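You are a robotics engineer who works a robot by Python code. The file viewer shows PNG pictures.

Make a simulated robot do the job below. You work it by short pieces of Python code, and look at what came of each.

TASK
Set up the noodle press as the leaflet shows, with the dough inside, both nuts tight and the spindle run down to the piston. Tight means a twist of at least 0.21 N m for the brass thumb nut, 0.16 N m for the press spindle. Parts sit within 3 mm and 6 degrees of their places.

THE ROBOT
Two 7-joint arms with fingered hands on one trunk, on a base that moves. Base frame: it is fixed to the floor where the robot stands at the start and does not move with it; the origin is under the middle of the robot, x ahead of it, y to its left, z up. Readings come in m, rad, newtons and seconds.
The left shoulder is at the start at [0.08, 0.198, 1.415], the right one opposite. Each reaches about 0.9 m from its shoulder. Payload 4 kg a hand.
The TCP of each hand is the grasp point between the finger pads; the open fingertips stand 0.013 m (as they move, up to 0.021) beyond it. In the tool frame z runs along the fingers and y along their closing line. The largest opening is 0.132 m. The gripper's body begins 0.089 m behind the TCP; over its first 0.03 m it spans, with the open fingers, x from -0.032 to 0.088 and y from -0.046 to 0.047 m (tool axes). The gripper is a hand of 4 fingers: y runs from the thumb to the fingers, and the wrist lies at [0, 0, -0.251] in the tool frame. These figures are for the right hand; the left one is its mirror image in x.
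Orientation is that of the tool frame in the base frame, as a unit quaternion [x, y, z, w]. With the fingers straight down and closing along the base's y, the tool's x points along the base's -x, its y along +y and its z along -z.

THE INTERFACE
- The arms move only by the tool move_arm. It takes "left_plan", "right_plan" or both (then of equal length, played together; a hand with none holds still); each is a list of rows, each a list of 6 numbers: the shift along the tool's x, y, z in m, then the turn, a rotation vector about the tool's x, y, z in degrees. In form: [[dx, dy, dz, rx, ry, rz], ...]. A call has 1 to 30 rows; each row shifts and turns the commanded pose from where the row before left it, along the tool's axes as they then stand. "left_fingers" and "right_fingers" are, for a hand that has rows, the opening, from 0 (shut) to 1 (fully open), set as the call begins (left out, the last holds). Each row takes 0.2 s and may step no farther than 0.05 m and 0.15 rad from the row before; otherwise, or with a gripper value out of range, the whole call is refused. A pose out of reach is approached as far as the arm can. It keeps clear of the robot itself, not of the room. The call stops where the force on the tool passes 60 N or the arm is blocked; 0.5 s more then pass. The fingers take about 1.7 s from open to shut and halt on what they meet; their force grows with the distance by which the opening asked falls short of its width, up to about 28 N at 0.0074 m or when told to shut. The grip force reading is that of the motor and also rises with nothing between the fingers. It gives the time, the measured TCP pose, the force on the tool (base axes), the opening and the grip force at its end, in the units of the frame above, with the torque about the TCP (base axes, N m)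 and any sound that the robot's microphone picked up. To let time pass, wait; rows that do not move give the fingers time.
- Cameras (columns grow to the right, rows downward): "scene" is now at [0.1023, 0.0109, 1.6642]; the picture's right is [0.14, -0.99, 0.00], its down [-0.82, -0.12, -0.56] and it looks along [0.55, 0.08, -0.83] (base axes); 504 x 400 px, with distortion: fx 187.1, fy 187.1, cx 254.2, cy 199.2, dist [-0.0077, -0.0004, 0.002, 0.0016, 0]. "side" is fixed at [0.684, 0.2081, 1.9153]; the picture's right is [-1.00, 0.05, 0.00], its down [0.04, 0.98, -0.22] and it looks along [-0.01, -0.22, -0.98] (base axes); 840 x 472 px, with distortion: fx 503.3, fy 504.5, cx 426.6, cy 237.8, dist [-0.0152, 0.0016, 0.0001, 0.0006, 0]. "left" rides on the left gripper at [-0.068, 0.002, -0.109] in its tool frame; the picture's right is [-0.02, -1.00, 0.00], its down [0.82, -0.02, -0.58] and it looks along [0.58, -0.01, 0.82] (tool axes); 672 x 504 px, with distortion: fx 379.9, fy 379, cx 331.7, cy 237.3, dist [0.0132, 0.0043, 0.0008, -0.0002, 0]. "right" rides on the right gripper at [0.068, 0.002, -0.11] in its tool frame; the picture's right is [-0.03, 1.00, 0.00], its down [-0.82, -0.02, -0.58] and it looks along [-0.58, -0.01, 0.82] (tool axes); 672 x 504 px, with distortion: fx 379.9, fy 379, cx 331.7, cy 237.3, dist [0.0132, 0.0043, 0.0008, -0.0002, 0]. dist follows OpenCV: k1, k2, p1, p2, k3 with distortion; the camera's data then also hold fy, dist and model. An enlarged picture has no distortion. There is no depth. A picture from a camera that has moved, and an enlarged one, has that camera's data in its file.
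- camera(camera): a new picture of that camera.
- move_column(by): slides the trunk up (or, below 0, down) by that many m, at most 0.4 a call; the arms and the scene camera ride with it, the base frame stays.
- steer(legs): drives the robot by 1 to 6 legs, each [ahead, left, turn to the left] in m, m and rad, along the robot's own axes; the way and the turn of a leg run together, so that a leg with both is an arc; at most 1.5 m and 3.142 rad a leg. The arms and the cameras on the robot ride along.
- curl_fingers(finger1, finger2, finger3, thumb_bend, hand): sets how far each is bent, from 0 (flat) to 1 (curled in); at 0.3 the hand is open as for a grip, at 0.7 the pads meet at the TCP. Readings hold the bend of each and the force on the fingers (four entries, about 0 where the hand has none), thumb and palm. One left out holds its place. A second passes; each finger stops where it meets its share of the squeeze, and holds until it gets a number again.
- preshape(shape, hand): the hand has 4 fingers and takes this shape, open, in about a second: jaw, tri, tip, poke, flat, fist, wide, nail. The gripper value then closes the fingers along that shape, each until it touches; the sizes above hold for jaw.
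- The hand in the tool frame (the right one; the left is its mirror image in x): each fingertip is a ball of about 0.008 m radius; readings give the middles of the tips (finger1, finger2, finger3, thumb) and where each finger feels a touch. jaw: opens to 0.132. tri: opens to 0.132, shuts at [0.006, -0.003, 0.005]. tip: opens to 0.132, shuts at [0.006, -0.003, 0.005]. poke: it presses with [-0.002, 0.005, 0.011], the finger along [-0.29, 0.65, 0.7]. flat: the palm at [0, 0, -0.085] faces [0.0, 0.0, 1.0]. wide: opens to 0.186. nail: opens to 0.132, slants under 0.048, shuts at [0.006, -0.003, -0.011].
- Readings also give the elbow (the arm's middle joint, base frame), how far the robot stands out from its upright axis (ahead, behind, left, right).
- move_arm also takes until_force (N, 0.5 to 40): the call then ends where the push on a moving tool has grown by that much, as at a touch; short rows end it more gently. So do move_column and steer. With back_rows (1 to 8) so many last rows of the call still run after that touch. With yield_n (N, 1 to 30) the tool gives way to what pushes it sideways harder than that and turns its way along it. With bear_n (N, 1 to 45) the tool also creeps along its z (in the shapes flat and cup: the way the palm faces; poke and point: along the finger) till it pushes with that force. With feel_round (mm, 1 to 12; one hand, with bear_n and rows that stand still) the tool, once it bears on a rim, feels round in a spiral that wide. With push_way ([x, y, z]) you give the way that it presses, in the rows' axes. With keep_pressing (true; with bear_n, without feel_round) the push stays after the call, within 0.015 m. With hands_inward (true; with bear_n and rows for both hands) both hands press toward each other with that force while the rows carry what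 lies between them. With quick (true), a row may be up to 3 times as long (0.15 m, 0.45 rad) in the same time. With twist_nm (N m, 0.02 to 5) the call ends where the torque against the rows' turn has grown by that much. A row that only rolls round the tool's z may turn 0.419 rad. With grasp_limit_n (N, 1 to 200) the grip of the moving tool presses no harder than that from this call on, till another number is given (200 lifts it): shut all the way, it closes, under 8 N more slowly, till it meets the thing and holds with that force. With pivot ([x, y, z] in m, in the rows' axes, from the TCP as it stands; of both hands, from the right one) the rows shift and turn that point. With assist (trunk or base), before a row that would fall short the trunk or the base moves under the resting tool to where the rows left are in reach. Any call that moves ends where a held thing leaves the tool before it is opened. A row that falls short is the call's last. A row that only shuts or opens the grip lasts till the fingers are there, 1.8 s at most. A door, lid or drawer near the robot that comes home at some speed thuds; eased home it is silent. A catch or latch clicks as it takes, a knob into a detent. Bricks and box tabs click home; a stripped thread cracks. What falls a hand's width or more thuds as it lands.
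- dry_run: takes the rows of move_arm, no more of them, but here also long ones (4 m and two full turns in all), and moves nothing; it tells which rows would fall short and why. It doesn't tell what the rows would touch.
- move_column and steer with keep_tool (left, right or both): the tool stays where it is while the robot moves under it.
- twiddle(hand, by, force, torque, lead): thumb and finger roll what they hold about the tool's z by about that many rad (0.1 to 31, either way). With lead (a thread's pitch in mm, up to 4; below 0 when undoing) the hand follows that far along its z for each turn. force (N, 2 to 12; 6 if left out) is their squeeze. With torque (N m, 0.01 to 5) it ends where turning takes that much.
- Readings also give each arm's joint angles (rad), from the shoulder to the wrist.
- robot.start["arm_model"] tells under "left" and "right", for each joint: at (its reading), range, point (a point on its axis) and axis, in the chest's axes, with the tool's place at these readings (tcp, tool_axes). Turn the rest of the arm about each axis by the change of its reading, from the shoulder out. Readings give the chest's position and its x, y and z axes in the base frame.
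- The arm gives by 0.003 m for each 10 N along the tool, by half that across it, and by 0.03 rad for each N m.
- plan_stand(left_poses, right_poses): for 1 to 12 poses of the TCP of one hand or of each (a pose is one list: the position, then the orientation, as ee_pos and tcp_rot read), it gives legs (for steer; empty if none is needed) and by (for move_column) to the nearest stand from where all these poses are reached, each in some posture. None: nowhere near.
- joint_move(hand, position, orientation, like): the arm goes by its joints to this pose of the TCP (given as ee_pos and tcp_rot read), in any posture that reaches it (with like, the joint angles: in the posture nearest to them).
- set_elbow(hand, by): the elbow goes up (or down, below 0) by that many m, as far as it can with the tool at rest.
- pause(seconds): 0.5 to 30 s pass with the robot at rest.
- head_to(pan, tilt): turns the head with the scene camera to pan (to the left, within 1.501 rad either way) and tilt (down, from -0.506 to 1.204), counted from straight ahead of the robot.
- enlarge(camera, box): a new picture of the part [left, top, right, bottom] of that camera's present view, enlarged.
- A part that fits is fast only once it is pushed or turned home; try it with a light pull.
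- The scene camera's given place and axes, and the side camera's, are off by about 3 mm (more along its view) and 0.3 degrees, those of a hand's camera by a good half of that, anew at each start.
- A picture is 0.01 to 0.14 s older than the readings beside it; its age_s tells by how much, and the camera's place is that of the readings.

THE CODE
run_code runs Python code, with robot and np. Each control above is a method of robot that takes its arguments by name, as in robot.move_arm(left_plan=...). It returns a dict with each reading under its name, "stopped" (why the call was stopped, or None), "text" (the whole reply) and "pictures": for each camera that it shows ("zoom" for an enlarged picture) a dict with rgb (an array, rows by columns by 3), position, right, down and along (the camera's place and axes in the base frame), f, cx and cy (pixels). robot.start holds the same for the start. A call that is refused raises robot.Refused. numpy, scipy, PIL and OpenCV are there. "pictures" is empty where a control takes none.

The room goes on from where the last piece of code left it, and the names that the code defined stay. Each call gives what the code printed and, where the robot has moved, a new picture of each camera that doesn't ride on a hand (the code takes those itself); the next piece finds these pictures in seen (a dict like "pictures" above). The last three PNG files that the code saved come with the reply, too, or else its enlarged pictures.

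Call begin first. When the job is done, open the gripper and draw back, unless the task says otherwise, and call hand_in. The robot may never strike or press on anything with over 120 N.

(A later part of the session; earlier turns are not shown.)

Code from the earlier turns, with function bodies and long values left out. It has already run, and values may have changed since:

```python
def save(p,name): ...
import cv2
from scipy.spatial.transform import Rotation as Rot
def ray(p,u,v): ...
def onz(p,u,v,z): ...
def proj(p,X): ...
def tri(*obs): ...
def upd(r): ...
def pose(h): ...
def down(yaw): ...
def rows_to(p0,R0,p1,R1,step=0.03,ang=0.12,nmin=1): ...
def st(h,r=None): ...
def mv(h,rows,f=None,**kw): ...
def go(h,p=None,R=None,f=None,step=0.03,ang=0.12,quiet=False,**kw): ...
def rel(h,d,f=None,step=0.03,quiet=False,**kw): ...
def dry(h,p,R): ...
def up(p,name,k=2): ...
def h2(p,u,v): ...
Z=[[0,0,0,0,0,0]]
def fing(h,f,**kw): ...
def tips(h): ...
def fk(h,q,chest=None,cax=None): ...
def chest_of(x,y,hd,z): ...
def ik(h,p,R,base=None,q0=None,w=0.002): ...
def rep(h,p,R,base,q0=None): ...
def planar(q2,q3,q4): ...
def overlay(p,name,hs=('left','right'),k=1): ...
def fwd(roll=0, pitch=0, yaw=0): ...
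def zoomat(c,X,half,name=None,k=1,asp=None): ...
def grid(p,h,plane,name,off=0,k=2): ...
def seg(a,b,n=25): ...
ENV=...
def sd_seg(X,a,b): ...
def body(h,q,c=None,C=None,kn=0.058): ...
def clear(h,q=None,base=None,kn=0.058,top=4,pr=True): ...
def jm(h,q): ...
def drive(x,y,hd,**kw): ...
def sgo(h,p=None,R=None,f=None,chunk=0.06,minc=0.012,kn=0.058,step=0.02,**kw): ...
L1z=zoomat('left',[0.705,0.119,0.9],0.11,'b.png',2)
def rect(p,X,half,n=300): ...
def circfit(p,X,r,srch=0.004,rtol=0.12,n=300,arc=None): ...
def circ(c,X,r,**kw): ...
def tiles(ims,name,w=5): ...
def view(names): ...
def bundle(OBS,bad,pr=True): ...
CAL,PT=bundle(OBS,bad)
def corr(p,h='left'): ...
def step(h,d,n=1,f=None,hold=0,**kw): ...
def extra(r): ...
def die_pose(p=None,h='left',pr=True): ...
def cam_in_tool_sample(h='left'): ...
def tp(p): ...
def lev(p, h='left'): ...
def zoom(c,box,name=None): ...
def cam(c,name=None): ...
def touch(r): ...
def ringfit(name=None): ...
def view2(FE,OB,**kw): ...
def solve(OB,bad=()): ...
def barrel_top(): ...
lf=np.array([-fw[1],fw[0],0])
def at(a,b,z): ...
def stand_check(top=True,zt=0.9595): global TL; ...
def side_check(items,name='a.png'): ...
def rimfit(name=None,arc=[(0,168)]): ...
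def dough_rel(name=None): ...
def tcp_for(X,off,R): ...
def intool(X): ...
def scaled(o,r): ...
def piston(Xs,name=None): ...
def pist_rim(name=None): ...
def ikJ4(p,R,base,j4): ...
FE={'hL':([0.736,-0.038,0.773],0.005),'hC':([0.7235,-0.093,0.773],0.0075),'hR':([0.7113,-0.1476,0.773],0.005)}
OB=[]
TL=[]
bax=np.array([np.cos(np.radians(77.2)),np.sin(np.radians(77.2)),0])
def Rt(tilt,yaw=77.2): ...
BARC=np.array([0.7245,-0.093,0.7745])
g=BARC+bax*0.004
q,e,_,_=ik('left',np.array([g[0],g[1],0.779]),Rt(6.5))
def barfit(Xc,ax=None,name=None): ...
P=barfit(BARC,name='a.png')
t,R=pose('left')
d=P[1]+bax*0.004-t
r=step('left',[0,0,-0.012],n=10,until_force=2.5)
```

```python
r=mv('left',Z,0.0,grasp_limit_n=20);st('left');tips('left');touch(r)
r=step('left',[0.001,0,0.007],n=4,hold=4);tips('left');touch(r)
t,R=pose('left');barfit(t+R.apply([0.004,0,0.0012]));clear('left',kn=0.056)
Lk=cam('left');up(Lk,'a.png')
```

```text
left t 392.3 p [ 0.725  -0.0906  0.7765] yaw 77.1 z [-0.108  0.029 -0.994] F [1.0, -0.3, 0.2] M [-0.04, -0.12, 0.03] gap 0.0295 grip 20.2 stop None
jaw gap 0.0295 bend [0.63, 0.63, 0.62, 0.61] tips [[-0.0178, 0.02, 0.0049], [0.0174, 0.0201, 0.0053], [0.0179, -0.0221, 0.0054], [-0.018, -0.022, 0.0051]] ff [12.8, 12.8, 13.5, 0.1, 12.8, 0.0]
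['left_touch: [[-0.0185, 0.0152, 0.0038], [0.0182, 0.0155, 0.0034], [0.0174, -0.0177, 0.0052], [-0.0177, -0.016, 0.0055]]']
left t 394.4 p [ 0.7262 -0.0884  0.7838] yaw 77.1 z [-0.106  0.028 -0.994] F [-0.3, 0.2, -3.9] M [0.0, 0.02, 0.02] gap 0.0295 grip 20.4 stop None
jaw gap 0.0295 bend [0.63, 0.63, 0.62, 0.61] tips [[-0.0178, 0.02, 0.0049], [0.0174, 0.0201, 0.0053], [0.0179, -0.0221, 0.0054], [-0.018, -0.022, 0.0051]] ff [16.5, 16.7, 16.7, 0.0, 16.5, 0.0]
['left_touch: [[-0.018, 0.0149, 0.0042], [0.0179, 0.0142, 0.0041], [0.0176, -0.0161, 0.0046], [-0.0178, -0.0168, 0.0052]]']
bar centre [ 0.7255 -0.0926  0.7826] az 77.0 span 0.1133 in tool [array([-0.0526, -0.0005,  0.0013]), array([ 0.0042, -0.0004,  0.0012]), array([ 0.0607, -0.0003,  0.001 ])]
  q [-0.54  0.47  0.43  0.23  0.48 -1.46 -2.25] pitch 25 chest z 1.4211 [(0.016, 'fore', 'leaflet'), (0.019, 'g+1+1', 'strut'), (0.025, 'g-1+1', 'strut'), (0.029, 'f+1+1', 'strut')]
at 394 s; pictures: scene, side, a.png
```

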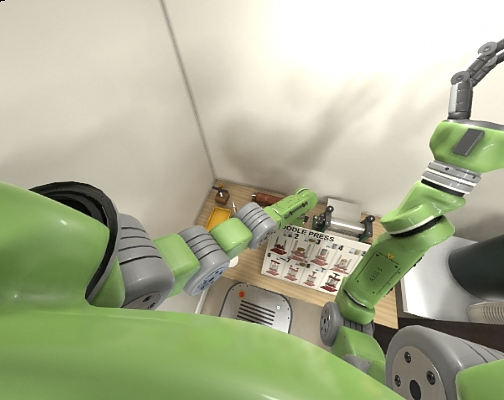

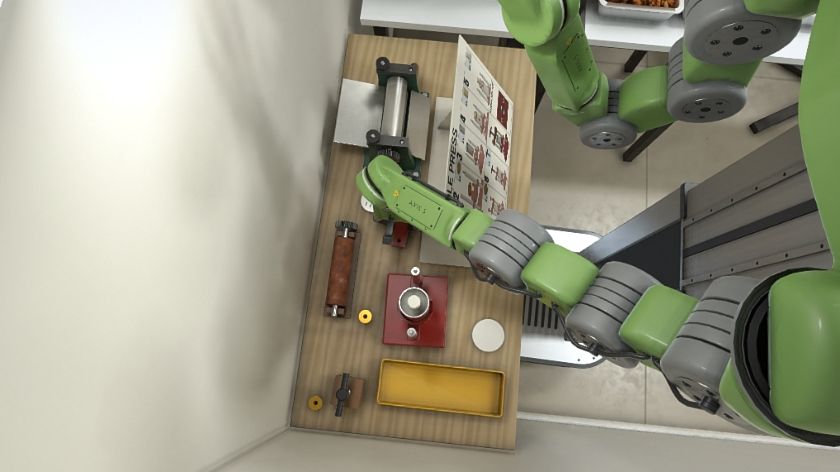

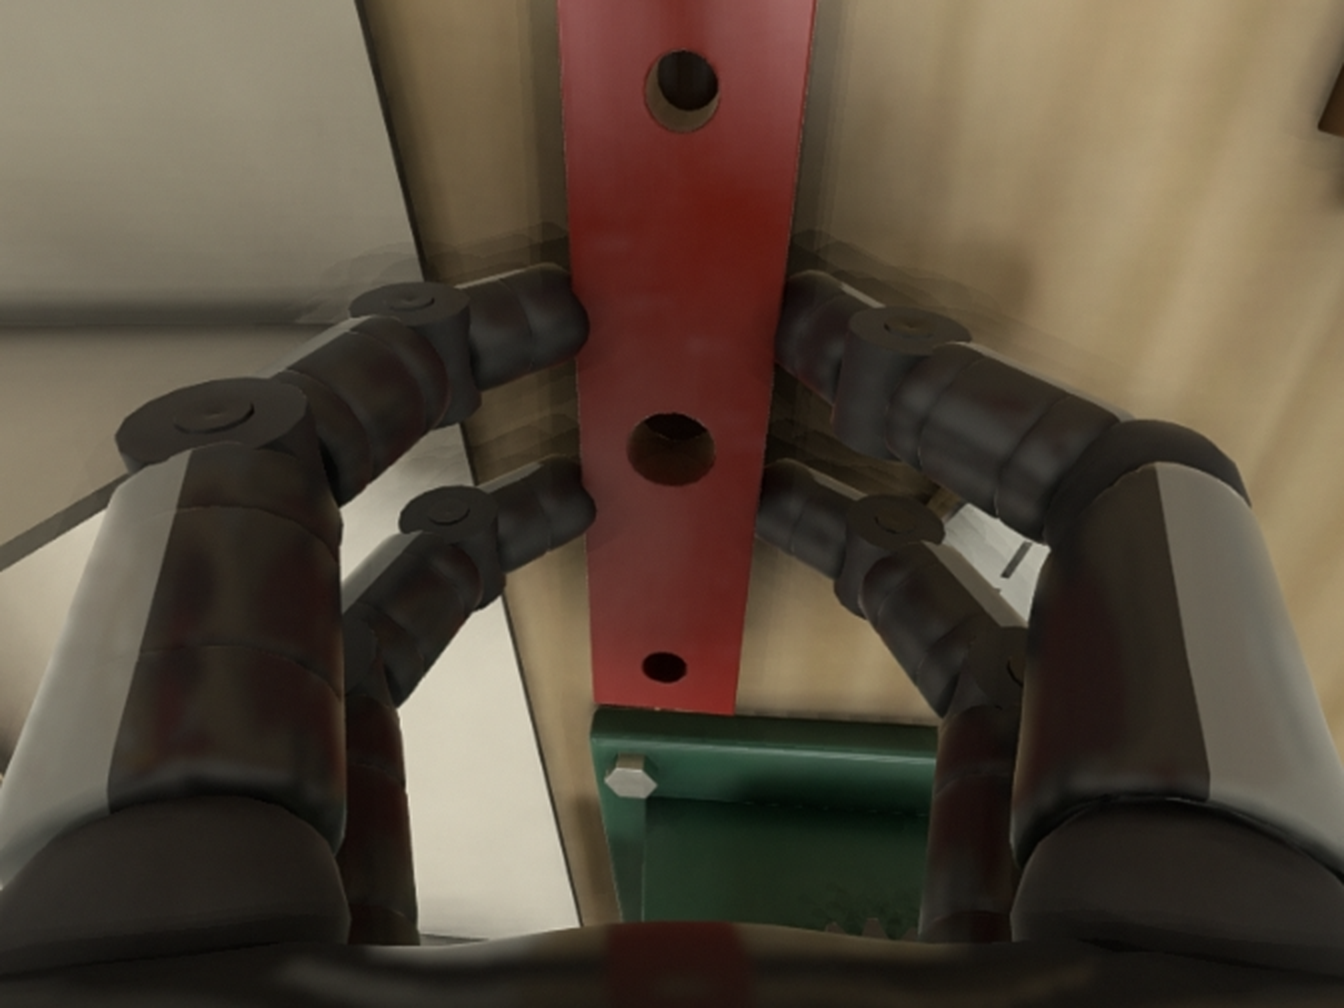

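```python
t,Rgrip=pose('left');HOLES=[np.array([-0.0523,-0.0005,0.0008]),np.array([0.0041,-0.0004,0.0008]),np.array([0.0604,-0.0003,0.0008])]
sgo('left',[0.735,-0.088,0.85],Rgrip,kn=0.056,step=0.012,minc=0.008,chunk=0.035)
sgo('left',[0.745,-0.08,0.97],Rgrip,kn=0.056,step=0.015)
sgo('left',[0.745,-0.05,1.06],Rgrip,kn=0.056,step=0.015)
Rpl=Rot.from_euler('z',83.7-77.05,degrees=True)*Rgrip
mid=(PT['studL']+PT['studR'])/2
sgo('left',tcp_for([mid[0],mid[1],1.055],HOLES[1],Rpl),Rpl,kn=0.056,step=0.015)
tips('left');t,R=pose('left');pax=lf.copy();barfit(t+R.apply(HOLES[1]),pax)
up(cam('left'),'a.png')
```

```text
left t 396.5 p [ 0.7349 -0.0904  0.8514] yaw 77.1 z [-0.108  0.029 -0.994] F [0.0, 0.2, -4.7] M [0.01, 0.01, 0.0] gap 0.0295 grip 20.3 stop None
  q [-0.53  0.29  0.75  0.3   0.57 -1.72 -2.14] pitch 14 chest z 1.4236 [(0.052, 'g+1+1', 'strut'), (0.054, 'g-1+1', 'strut'), (0.059, 'fore', 'leaflet'), (0.062, 'f+1+1', 'strut')]
left t 399.2 p [ 0.7458 -0.0802  0.9715] yaw 77.2 z [-0.105  0.029 -0.994] F [-1.1, 0.8, -3.4] M [0.04, 0.0, -0.02] gap 0.0295 grip 19.6 stop None
  q [-0.5   0.14  1.18  0.27  0.76 -2.09 -1.98] pitch -1 chest z 1.4236 [(0.044, 'f-1+1', 'leaflet'), (0.044, 'g-1+1', 'leaflet'), (0.047, 'f+1+1', 'leaflet'), (0.047, 'g+1+1', 'leaflet')]
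left t 401.6 p [ 0.7453 -0.0499  1.0594] yaw 77.0 z [-0.109  0.031 -0.994] F [0.3, -0.1, -3.3] M [0.03, 0.02, -0.02] gap 0.0295 grip 20.7 stop None
  q [-0.45  0.04  1.5   0.23  0.93 -2.38 -1.84] pitch -11 chest z 1.4269 [(0.072, 'g-1+1', 'leaflet'), (0.074, 'g+1+1', 'leaflet'), (0.097, 'g+1+1', 'studR'), (0.101, 'f-1+1', 'leaflet')]
left t 406.4 p [0.7065 0.1249 1.0578] yaw 83.8 z [-0.114  0.013 -0.993] F [0.3, 0.6, -4.7] M [0.02, -0.01, -0.01] gap 0.0295 grip 20.4 stop None
  q [-0.12 -0.6   1.67  0.87  1.28 -2.82 -1.69] pitch -21 chest z 1.4168 [(0.066, 'g+1-1', 'studL'), (0.069, 'g-1-1', 'studR'), (0.074, 'g+1+1', 'studL'), (0.077, 'g-1+1', 'studR')]
jaw gap 0.0295 bend [0.63, 0.63, 0.62, 0.61] tips [[-0.0178, 0.02, 0.0049], [0.0174, 0.0201, 0.0053], [0.0179, -0.0221, 0.0054], [-0.018, -0.022, 0.0051]] ff [16.5, 16.6, 16.7, 0.0, 16.6, 0.0]
bar centre [0.7066 0.1211 1.057 ] az 83.7 span 0.1126 in tool [array([-0.0528, -0.0007,  0.0008]), array([ 0.0037, -0.0006,  0.0008]), array([ 0.0598, -0.0004,  0.0008])]
at 406 s; pictures: scene, side, a.png
```

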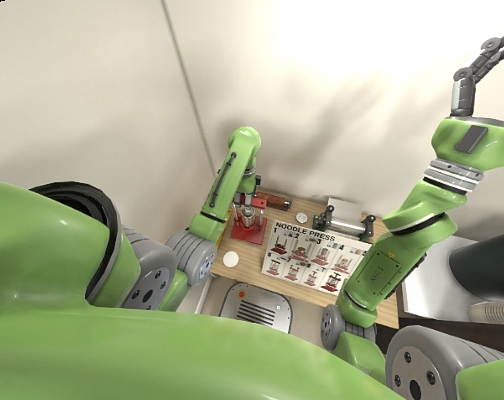

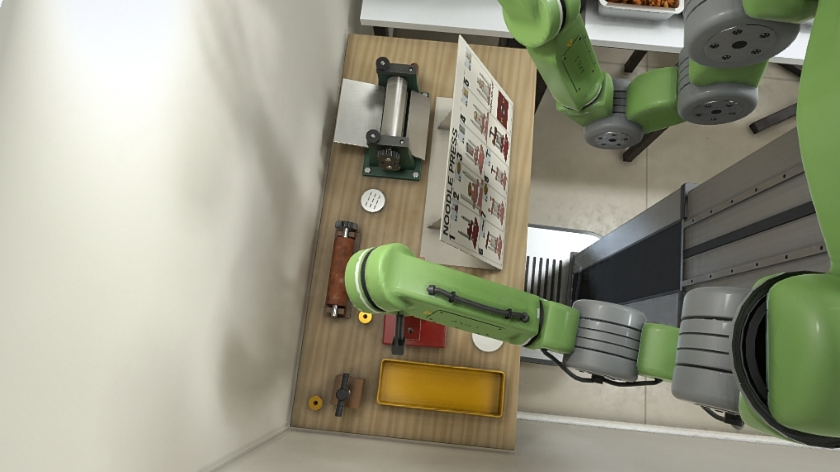

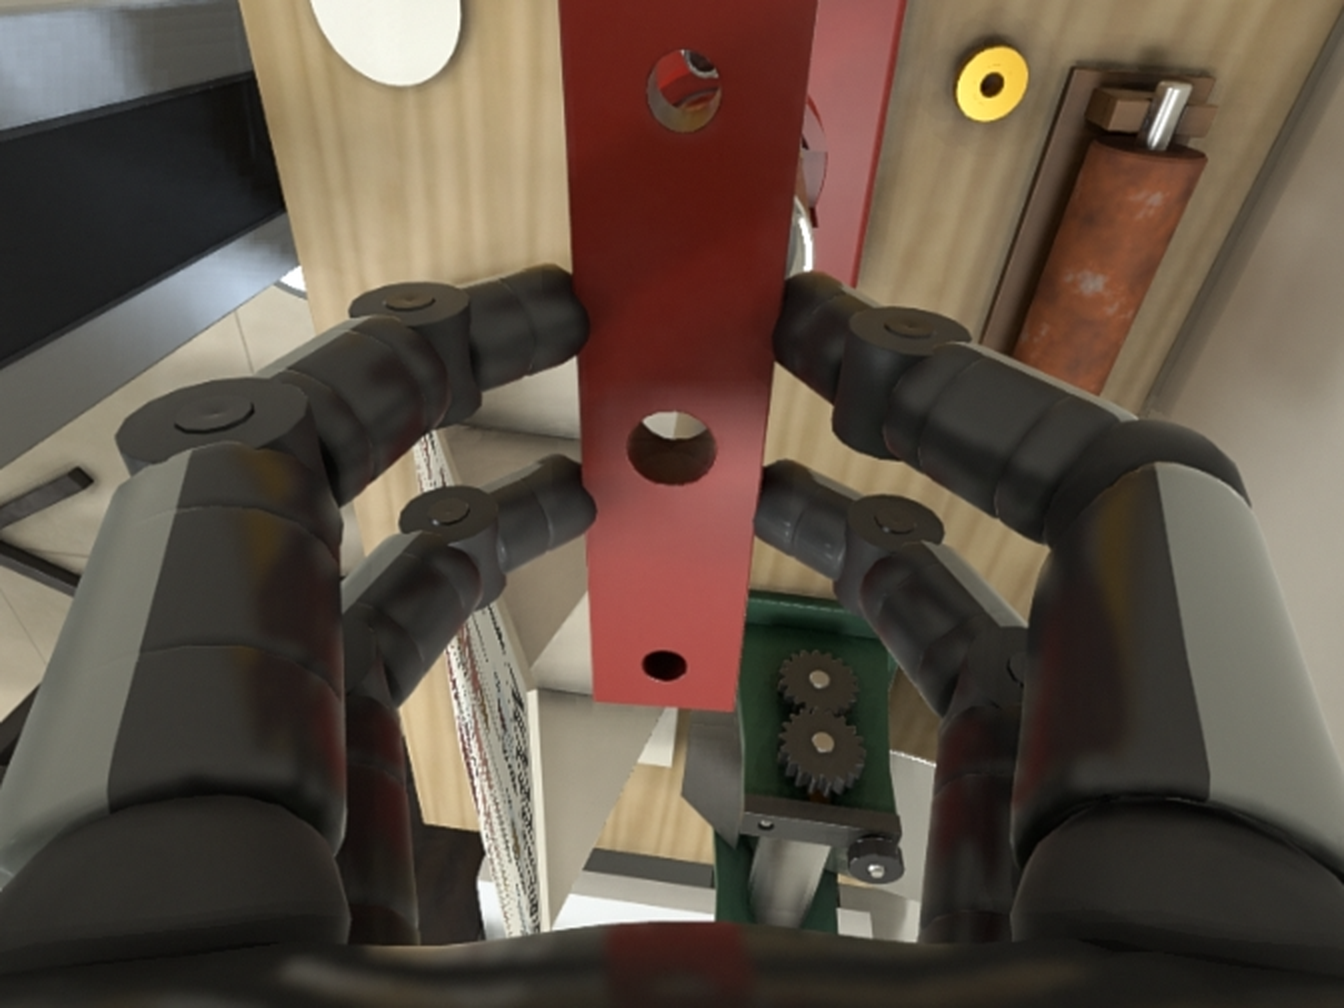

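```python
drive(0.19,0.045,-10,keep_tool='left');st('left');clear('left')
HOLES=[np.array([-0.0528,-0.0007,0.0008]),np.array([0.0036,-0.0006,0.0008]),np.array([0.0599,-0.0004,0.0008])]
sgo('left',tcp_for([mid[0],mid[1],1.0375],HOLES[1],Rpl),Rpl,kn=0.056,step=0.005,until_force=3)
def hole_stud(name=None,zb=0.0145):
    t,R=pose('left');Xh=t+R.apply(HOLES[0])
    a=circ('left',Xh,0.005,rtol=0.05,srch=0.002);b=circ('left',Xh-[0,0,zb],0.0048,rtol=0.05,srch=0.002);c=circ('left',[Xh[0],Xh[1],1.02],0.003,rtol=0.05,srch=0.003)
    print('hole top',a[0],round(a[1],4),'bottom',b[0],round(b[1],4),'stud',c[0],round(c[1],4),'need',(c[0]-a[0])[:2])
    if name: tiles([cv2.resize(x[2],(450,450)) for x in (a,b,c)],name)
    return c[0]-a[0]
hole_stud('a.png')
zoomat('scene',[mid[0],mid[1],1.02],0.085,'b.png',2);zoomat('side',[mid[0],mid[1],1.02],0.15,'c.png')
```

```text
base [0.1903, 0.0476, -0.176] None
left t 408.6 p [0.7077 0.125  1.0563] yaw 84.0 z [-0.117  0.013 -0.993] F [1.1, 0.1, -4.2] M [0.04, -0.01, -0.01] gap 0.0294 grip 20.0 stop None
  q [-0.07 -0.16  1.42  0.67  1.24 -2.78 -1.78] pitch -20 chest z 1.4186 [(0.069, 'g+1-1', 'studL'), (0.073, 'g+1+1', 'studL'), (0.073, 'g-1-1', 'studR'), (0.076, 'g-1+1', 'studR')]
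left t 409.7 p [0.7062 0.1241 1.0386] yaw 84.0 z [-0.108  0.016 -0.994] F [0.8, -0.1, -4.4] M [0.05, 0.0, 0.0] gap 0.0294 grip 20.4 stop None
  q [-0.07 -0.19  1.39  0.7   1.13 -2.66 -1.88] pitch -18 chest z 1.4189 [(0.055, 'g+1-1', 'studL'), (0.059, 'g-1-1', 'studR'), (0.062, 'g+1+1', 'studL'), (0.065, 'g-1+1', 'studR')]
hole top [0.7121 0.1765 1.0379] 0.0048 bottom [0.7116 0.1768 1.0234] 0.0048 stud [0.7127 0.1776 1.02  ] 0.003 need [0.0006 0.0011]
at 410 s; pictures: scene, side, a.png, b.png, c.png
```

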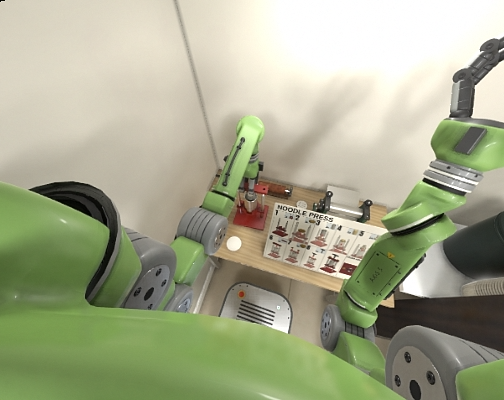

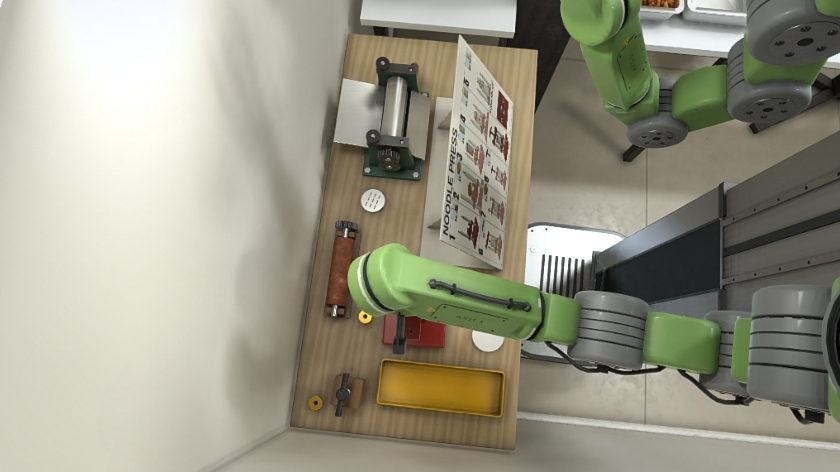

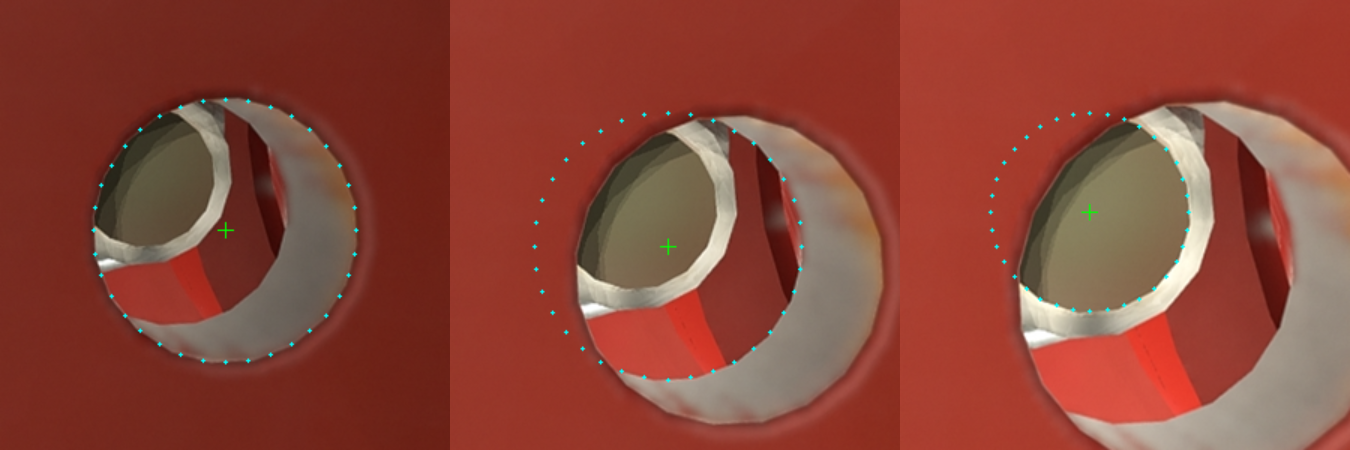

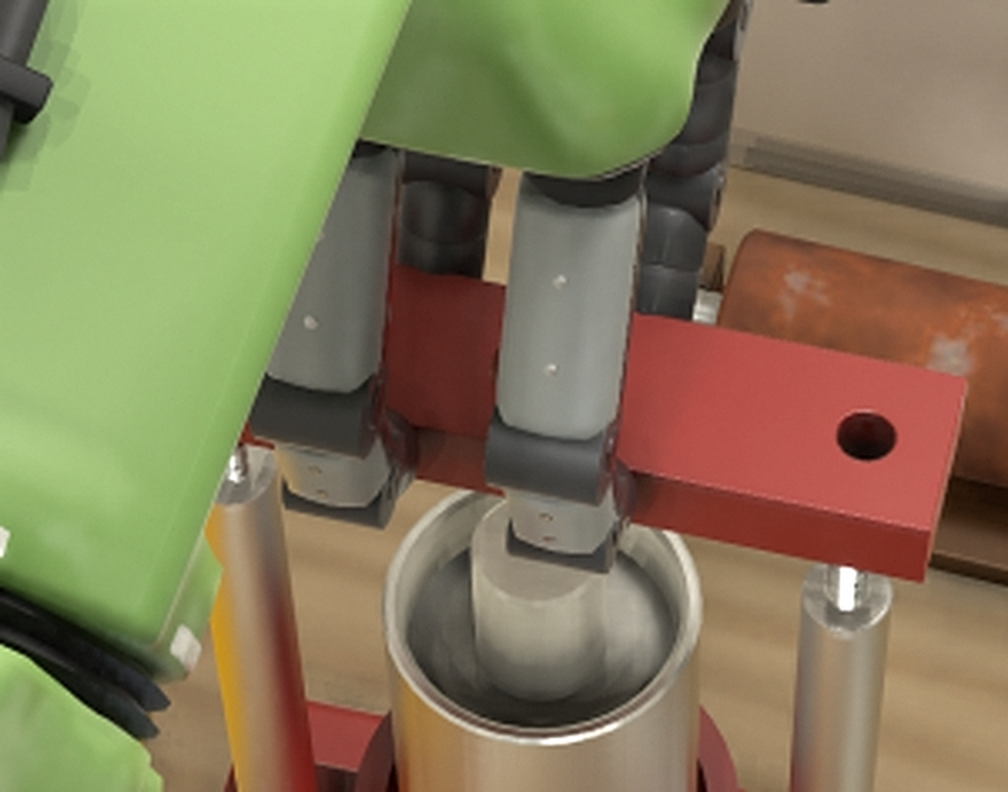

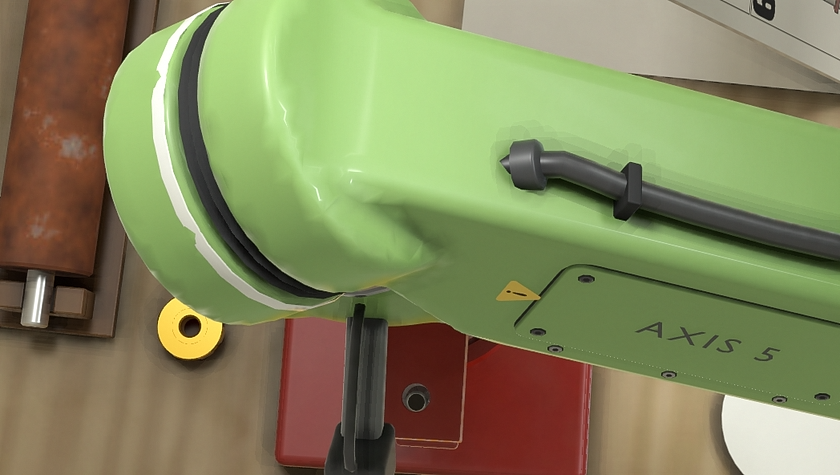

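```python
def adjust(h,d,rotvec_deg,piv):
    t,R=pose(h);dR=Rot.from_rotvec(np.radians(rotvec_deg));Xp=t+R.apply(piv)
    t2=Xp+np.array(d)-(dR*R).apply(piv)
    r=mv(h,rows_to(t,R,t2,dR*R,0.003,0.02,2)+Z*2);st(h);return r
adjust('left',[0.0011,0.0008,0],-1.8*lf+np.array([0,0,-0.3]),HOLES[0]+[0,0,0.0145])
hole_stud('a.png');t,R=pose('left');barfit(t+R.apply(HOLES[1]),lf);clear('left')
```

```text
left t 410.8 p [0.706  0.1266 1.0379] yaw 83.3 z [-0.079  0.01  -0.997] F [-0.6, -0.7, -4.9] M [0.02, 0.0, -0.03] gap 0.0294 grip 20.1 stop None
hole top [0.7126 0.179  1.0371] 0.0048 bottom [0.7123 0.1789 1.0226] 0.0045 stud [0.7125 0.1779 1.02  ] 0.003 need [-0.0001 -0.0011]
bar centre [0.7058 0.1227 1.0371] az 83.2 span 0.1125 in tool [array([-0.0528, -0.0005,  0.0009]), array([ 0.0039, -0.0003,  0.0008]), array([ 0.0597, -0.0003,  0.0008])]
  q [-0.07 -0.24  1.43  0.7   1.05 -2.57 -1.97] pitch -18 chest z 1.4233 [(0.058, 'g+1-1', 'studL'), (0.062, 'g+1+1', 'studL'), (0.062, 'g-1-1', 'studR'), (0.067, 'g-1+1', 'studR')]
at 411 s; pictures: scene, side, a.png
```

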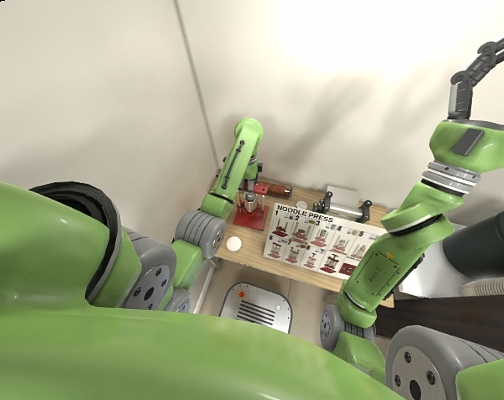

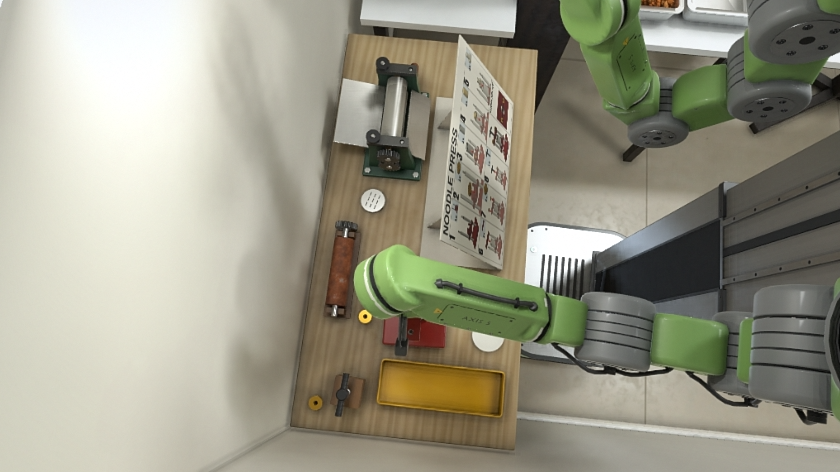

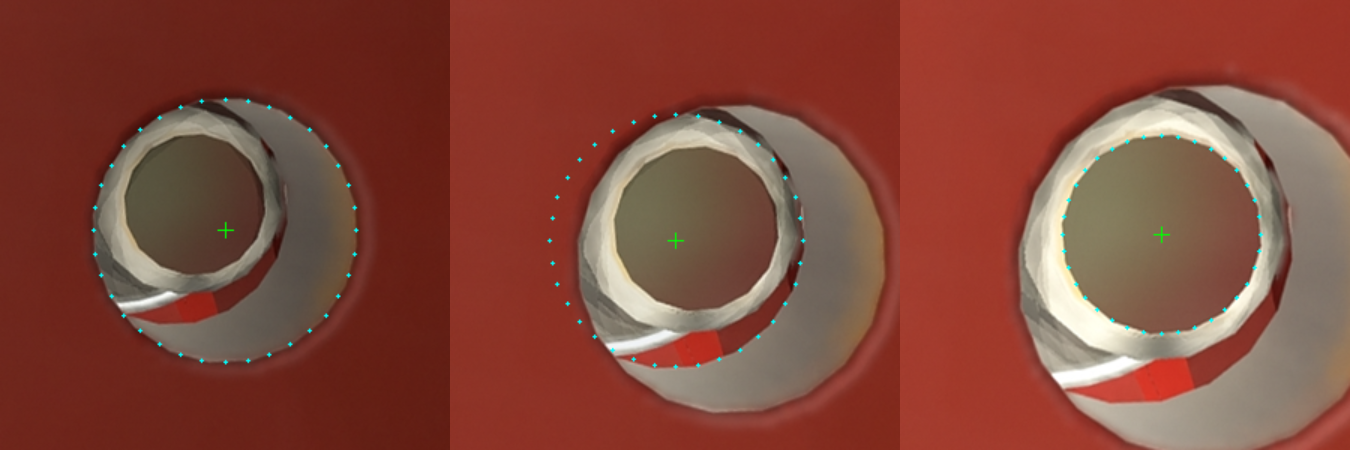

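```python
adjust('left',[0.0001,-0.0008,0],[0,0,0.25],HOLES[0])
hole_stud()
r=step('left',[0,0,-0.012],n=12,until_force=3)
up(cam('left'),'a.png');zoomat('scene',[mid[0],mid[1],1.02],0.085,'b.png',2)
```

```text
left t 411.6 p [0.7065 0.1255 1.0379] yaw 83.3 z [-0.079  0.01  -0.997] F [0.2, -0.8, -4.9] M [0.03, 0.01, 0.0] gap 0.0294 grip 20.5 stop None
hole top [0.7131 0.1779 1.0371] 0.0048 bottom [0.713  0.178  1.0226] 0.0047 stud [0.7125 0.1781 1.02  ] 0.003 need [-0.0006  0.0002]
left t 414.2 p [0.707  0.126  1.0265] yaw 83.3 z [-0.079  0.01  -0.997] F [-0.8, 0.0, -4.1] M [0.02, -0.01, 0.05] gap 0.0291 grip 20.0 stop None
at 414 s; pictures: scene, side, a.png, b.png
```

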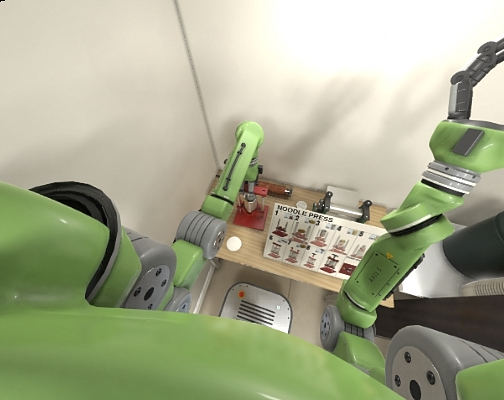

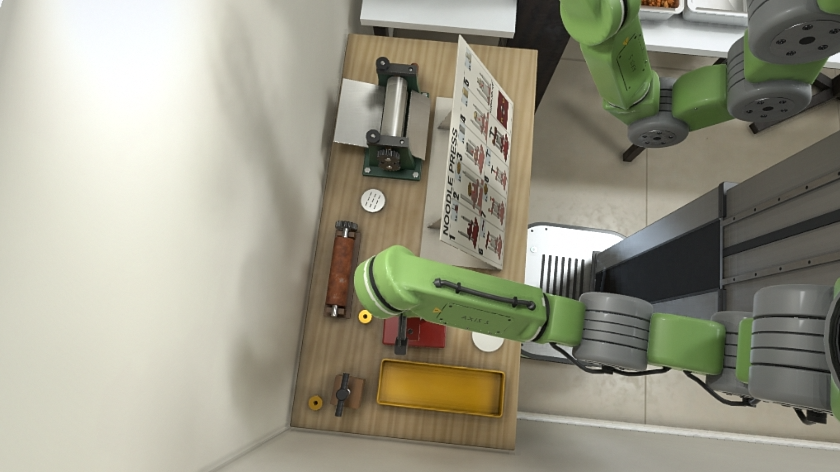

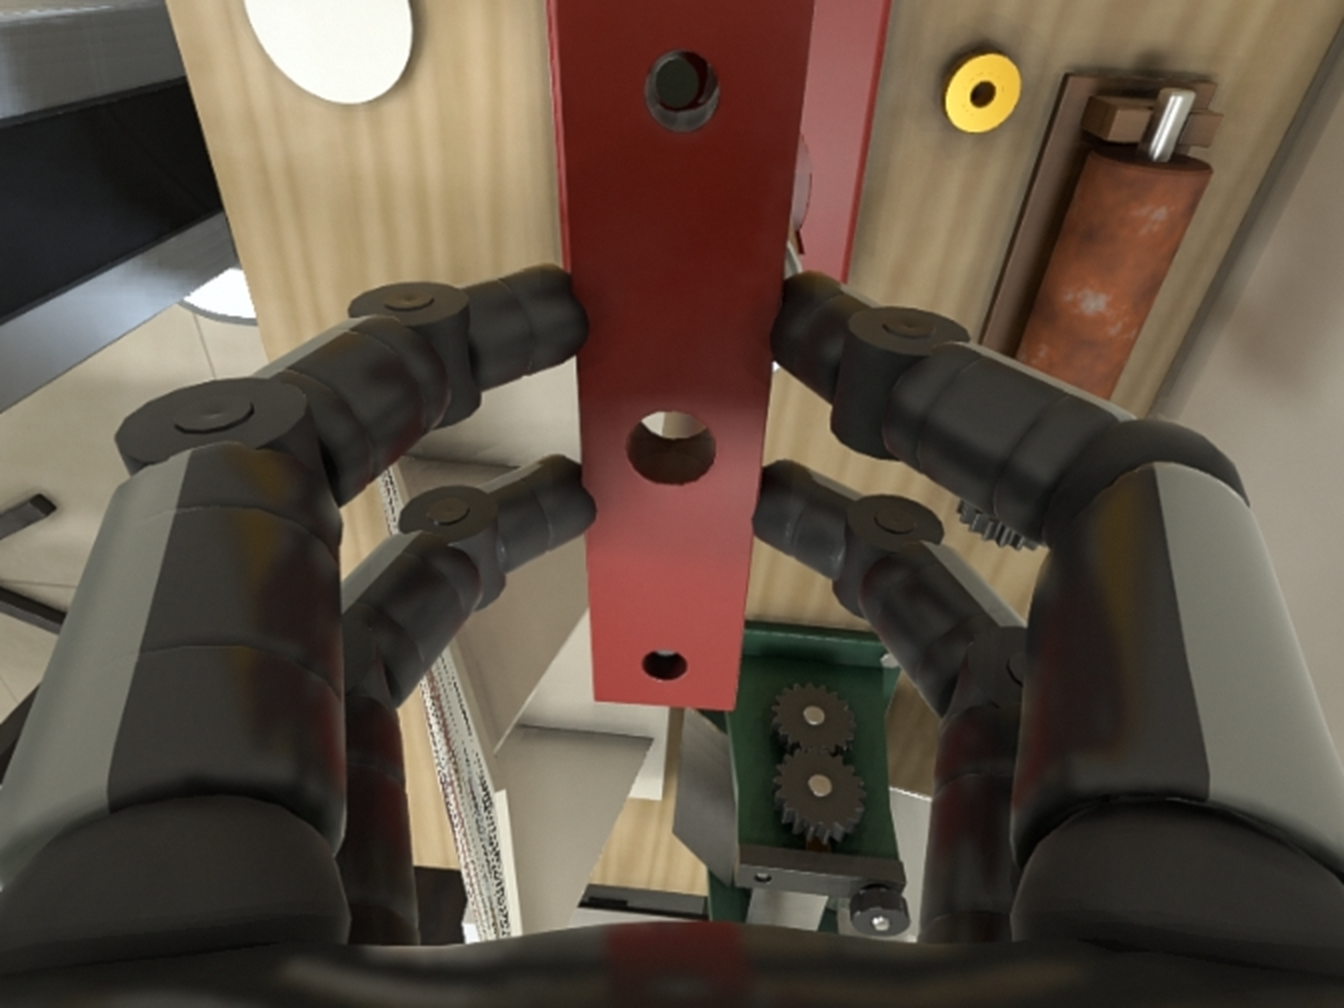

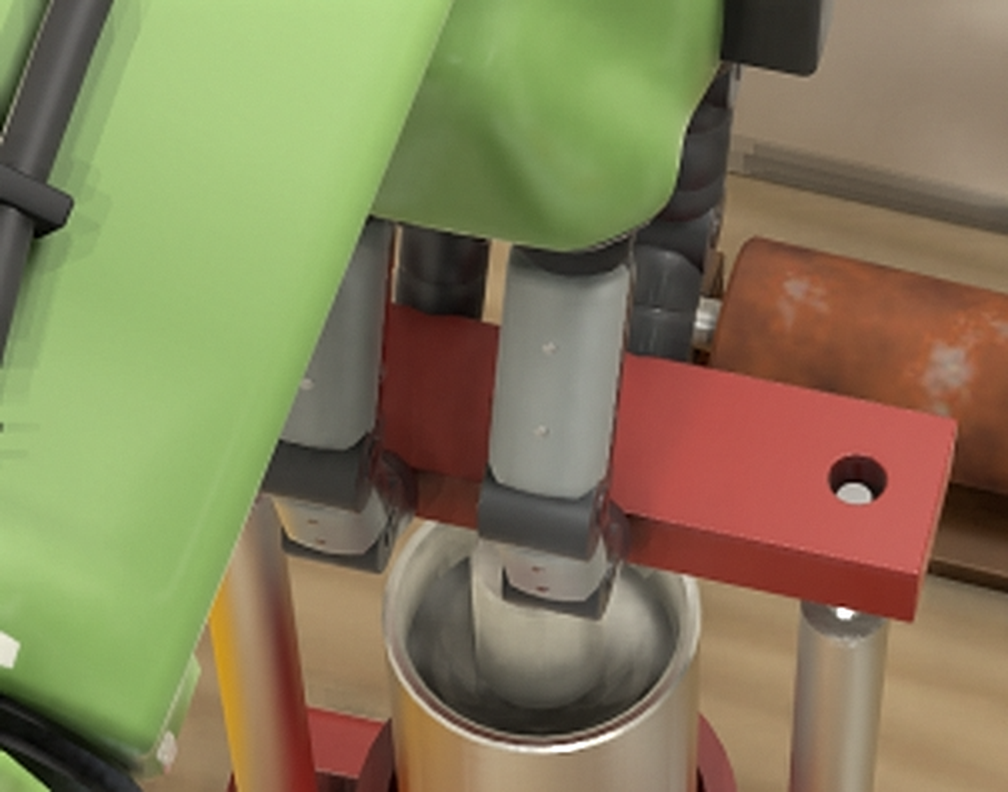

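```python
r=step('left',[-0.0004,0,-0.032],n=22,until_force=5);touch(r)
r=upd(robot.pause(seconds=0.5));st('left')
t,R=pose('left');print('bar top',t+R.apply(HOLES[1]))
if t[2]<1.004:
    r=step('left',[0,0,-0.001],hold=2)
    r=mv('left',Z*2,0.36);st('left');extra(r)
    r=step('left',[0,0,0.045],n=8)
up(cam('left'),'a.png');zoomat('scene',[mid[0],mid[1],1.0],0.085,'b.png',2)
```

```text
left t 418.4 p [0.7075 0.1258 1.0018] yaw 83.3 z [-0.077  0.009 -0.997] F [-0.8, 0.0, -3.9] M [-0.04, -0.01, 0.01] gap 0.0285 grip 20.1 stop stopped in row 18 (left hand): the force on the tool changed by as much as was asked; the commanded pose now lies on the row's line, as far along as the tool got
['left_touch: [[-0.0179, 0.0156, 0.0051], [0.0181, 0.015, 0.0044], [0.0186, -0.0173, 0.0052], [-0.0179, -0.017, 0.0053]]']
left t 418.9 p [0.7076 0.1258 1.0018] yaw 83.3 z [-0.077  0.009 -0.997] F [-0.9, 0.0, -4.0] M [-0.03, -0.01, 0.01] gap 0.0285 grip 20.1 stop None
bar top [0.7077 0.1222 1.001 ]
left t 419.6 p [0.7076 0.126  1.0017] yaw 83.3 z [-0.077  0.009 -0.997] F [-1.4, -0.3, -1.9] M [-0.03, -0.06, 0.01] gap 0.0285 grip 20.2 stop None
left t 421.0 p [0.7081 0.125  1.0025] yaw 83.3 z [-0.076  0.013 -0.997] F [0.4, 0.4, 0.2] M [0.01, -0.08, 0.01] gap 0.0475 grip 0.1 stop None
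   > left joints allow a turn about the tool's z of: [1.222, -5.236]
left t 423.0 p [0.7075 0.1246 1.0471] yaw 83.3 z [-0.076  0.01  -0.997] F [0.1, -0.2, 0.1] M [0.05, 0.02, 0.02] gap 0.0475 grip 0.1 stop None
at 423 s; pictures: scene, side, a.png, b.png
```

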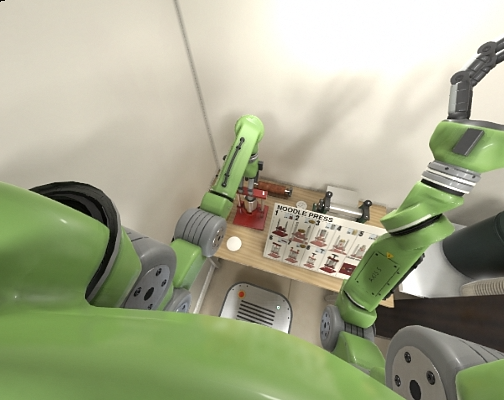

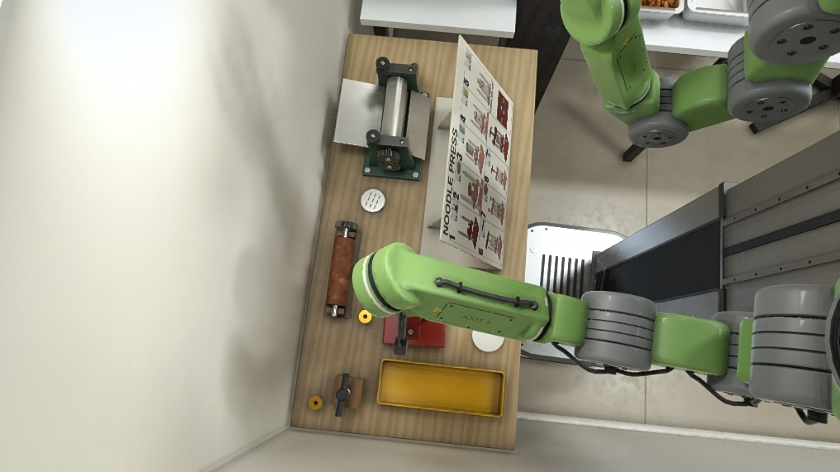

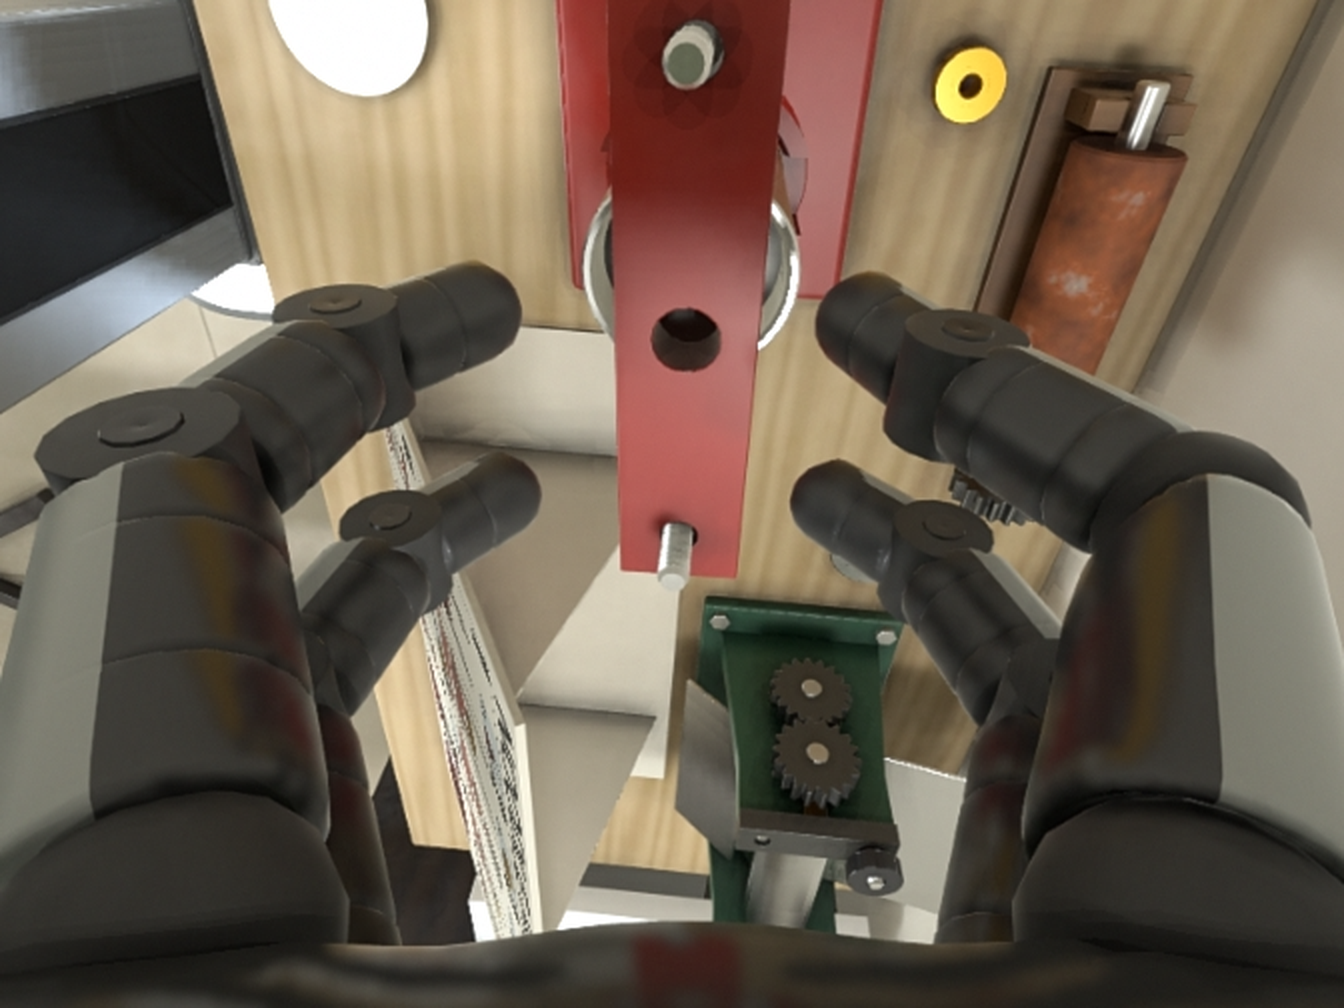

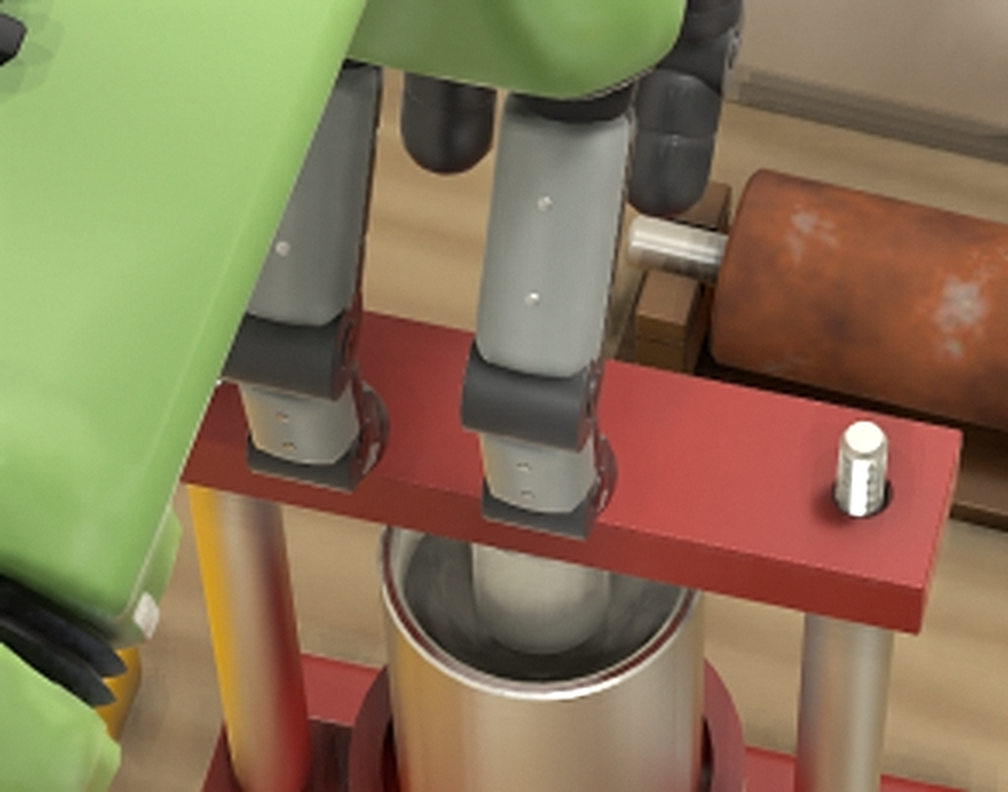

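```python
ENV['bar']=(np.vstack([seg(at(a,-0.07,0.993),at(a,0.07,0.993),40) for a in (-0.009,0.009)]),0.007)
ENV['barrel']=(seg(at(0,0,0.86),at(0,0,0.95)),0.036)
print('cradle',onz(*h2(L1z,779,737),0.768),onz(*h2(L1z,113,718),0.768),'roller front/back',onz(*h2(L1z,696,800),0.80),onz(*h2(L1z,696,950),0.81))
sgo('left',[0.69,0.13,1.065],down(120),kn=0.056,f=0.3)
drive(0.225,-0.06,-10);clear('right');st('left')
NUT1=np.array([0.8207,0.1297,0.7745])
sgo('left',[0.80,0.11,1.06],down(200),kn=0.056)
sgo('left',[0.82,0.125,1.04],down(280),kn=0.056)
sgo('left',[0.825,0.13,0.98],down(354),kn=0.056)
cam('left','a.png')
```

```text
cradle [0.8547 0.1335 0.768 ] [ 0.8263 -0.0619  0.768 ] roller front/back [0.8563 0.108  0.8   ] [0.9    0.1033 0.81  ]
left t 425.2 p [0.6915 0.1302 1.0653] yaw 119.7 z [-0.002  0.004 -1.   ] F [0.3, -0.4, 0.0] M [-0.06, 0.0, 0.01] gap 0.0394 grip 0.1 stop None
  q [-0.07 -0.42  1.61  0.78  1.04 -2.57 -1.34] pitch -22 chest z 1.418 [(0.056, 'g+1-1', 'studL'), (0.07, 'g-1-1', 'studL'), (0.071, 'g-1+1', 'studR'), (0.075, 'g+1-1', 'bar')]
base [0.2282, -0.0577, -0.173] None
  q [ 0.   -0.37  0.76  2.24  2.54  0.18  1.35] pitch -60 chest z 1.4187 [(0.216, 'elbow', 'leaflet'), (0.223, 'fore', 'leaflet'), (0.23, 'g+1+1', 'backwall'), (0.243, 'upper', 'leaflet')]
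left t 427.0 p [0.7266 0.0194 1.065 ] yaw 119.6 z [-0.005  0.007 -1.   ] F [0.1, 0.2, 0.7] M [0.03, 0.0, 0.01] gap 0.0394 grip 0.0 stop None
left t 431.4 p [0.799  0.1076 1.0592] yaw -159.8 z [ 0.  0. -1.] F [-0.2, 0.4, 0.2] M [0.0, -0.02, -0.01] gap 0.0394 grip 0.0 stop None
  q [ 0.15 -0.1   1.53  0.44  0.89 -2.37 -0.3 ] pitch -17 chest z 1.4136 [(0.073, 'g+1-1', 'studL'), (0.081, 'g+1-1', 'bar'), (0.094, 'g+1-1', 'postL'), (0.094, 'g-1-1', 'studL')]
left t 435.0 p [0.8192 0.1262 1.0373] yaw -79.9 z [-0.003  0.003 -1.   ] F [-0.9, 0.5, 0.0] M [0.05, -0.02, -0.01] gap 0.0394 grip 0.0 stop None
  q [ 0.19  0.01  1.54  0.2   0.75 -2.16  0.92] pitch -10 chest z 1.4105 [(0.064, 'g-1-1', 'bar'), (0.066, 'g-1-1', 'studL'), (0.071, 'g+1-1', 'bar'), (0.077, 'g+1-1', 'studR')]
left t 438.8 p [0.8244 0.1285 0.9805] yaw -6.4 z [ 0.008  0.002 -1.   ] F [0.5, 0.1, 0.1] M [0.03, 0.0, 0.0] gap 0.0394 grip 0.0 stop None
  q [ 0.19  0.04  1.5   0.02  0.6  -1.88  2.05] pitch 1 chest z 1.4105 [(0.05, 'cam', 'backwall'), (0.067, 'g-1-1', 'barrel'), (0.07, 'brk', 'backwall'), (0.072, 'g-1+1', 'bar')]
at 439 s; pictures: scene, side, a.png
```

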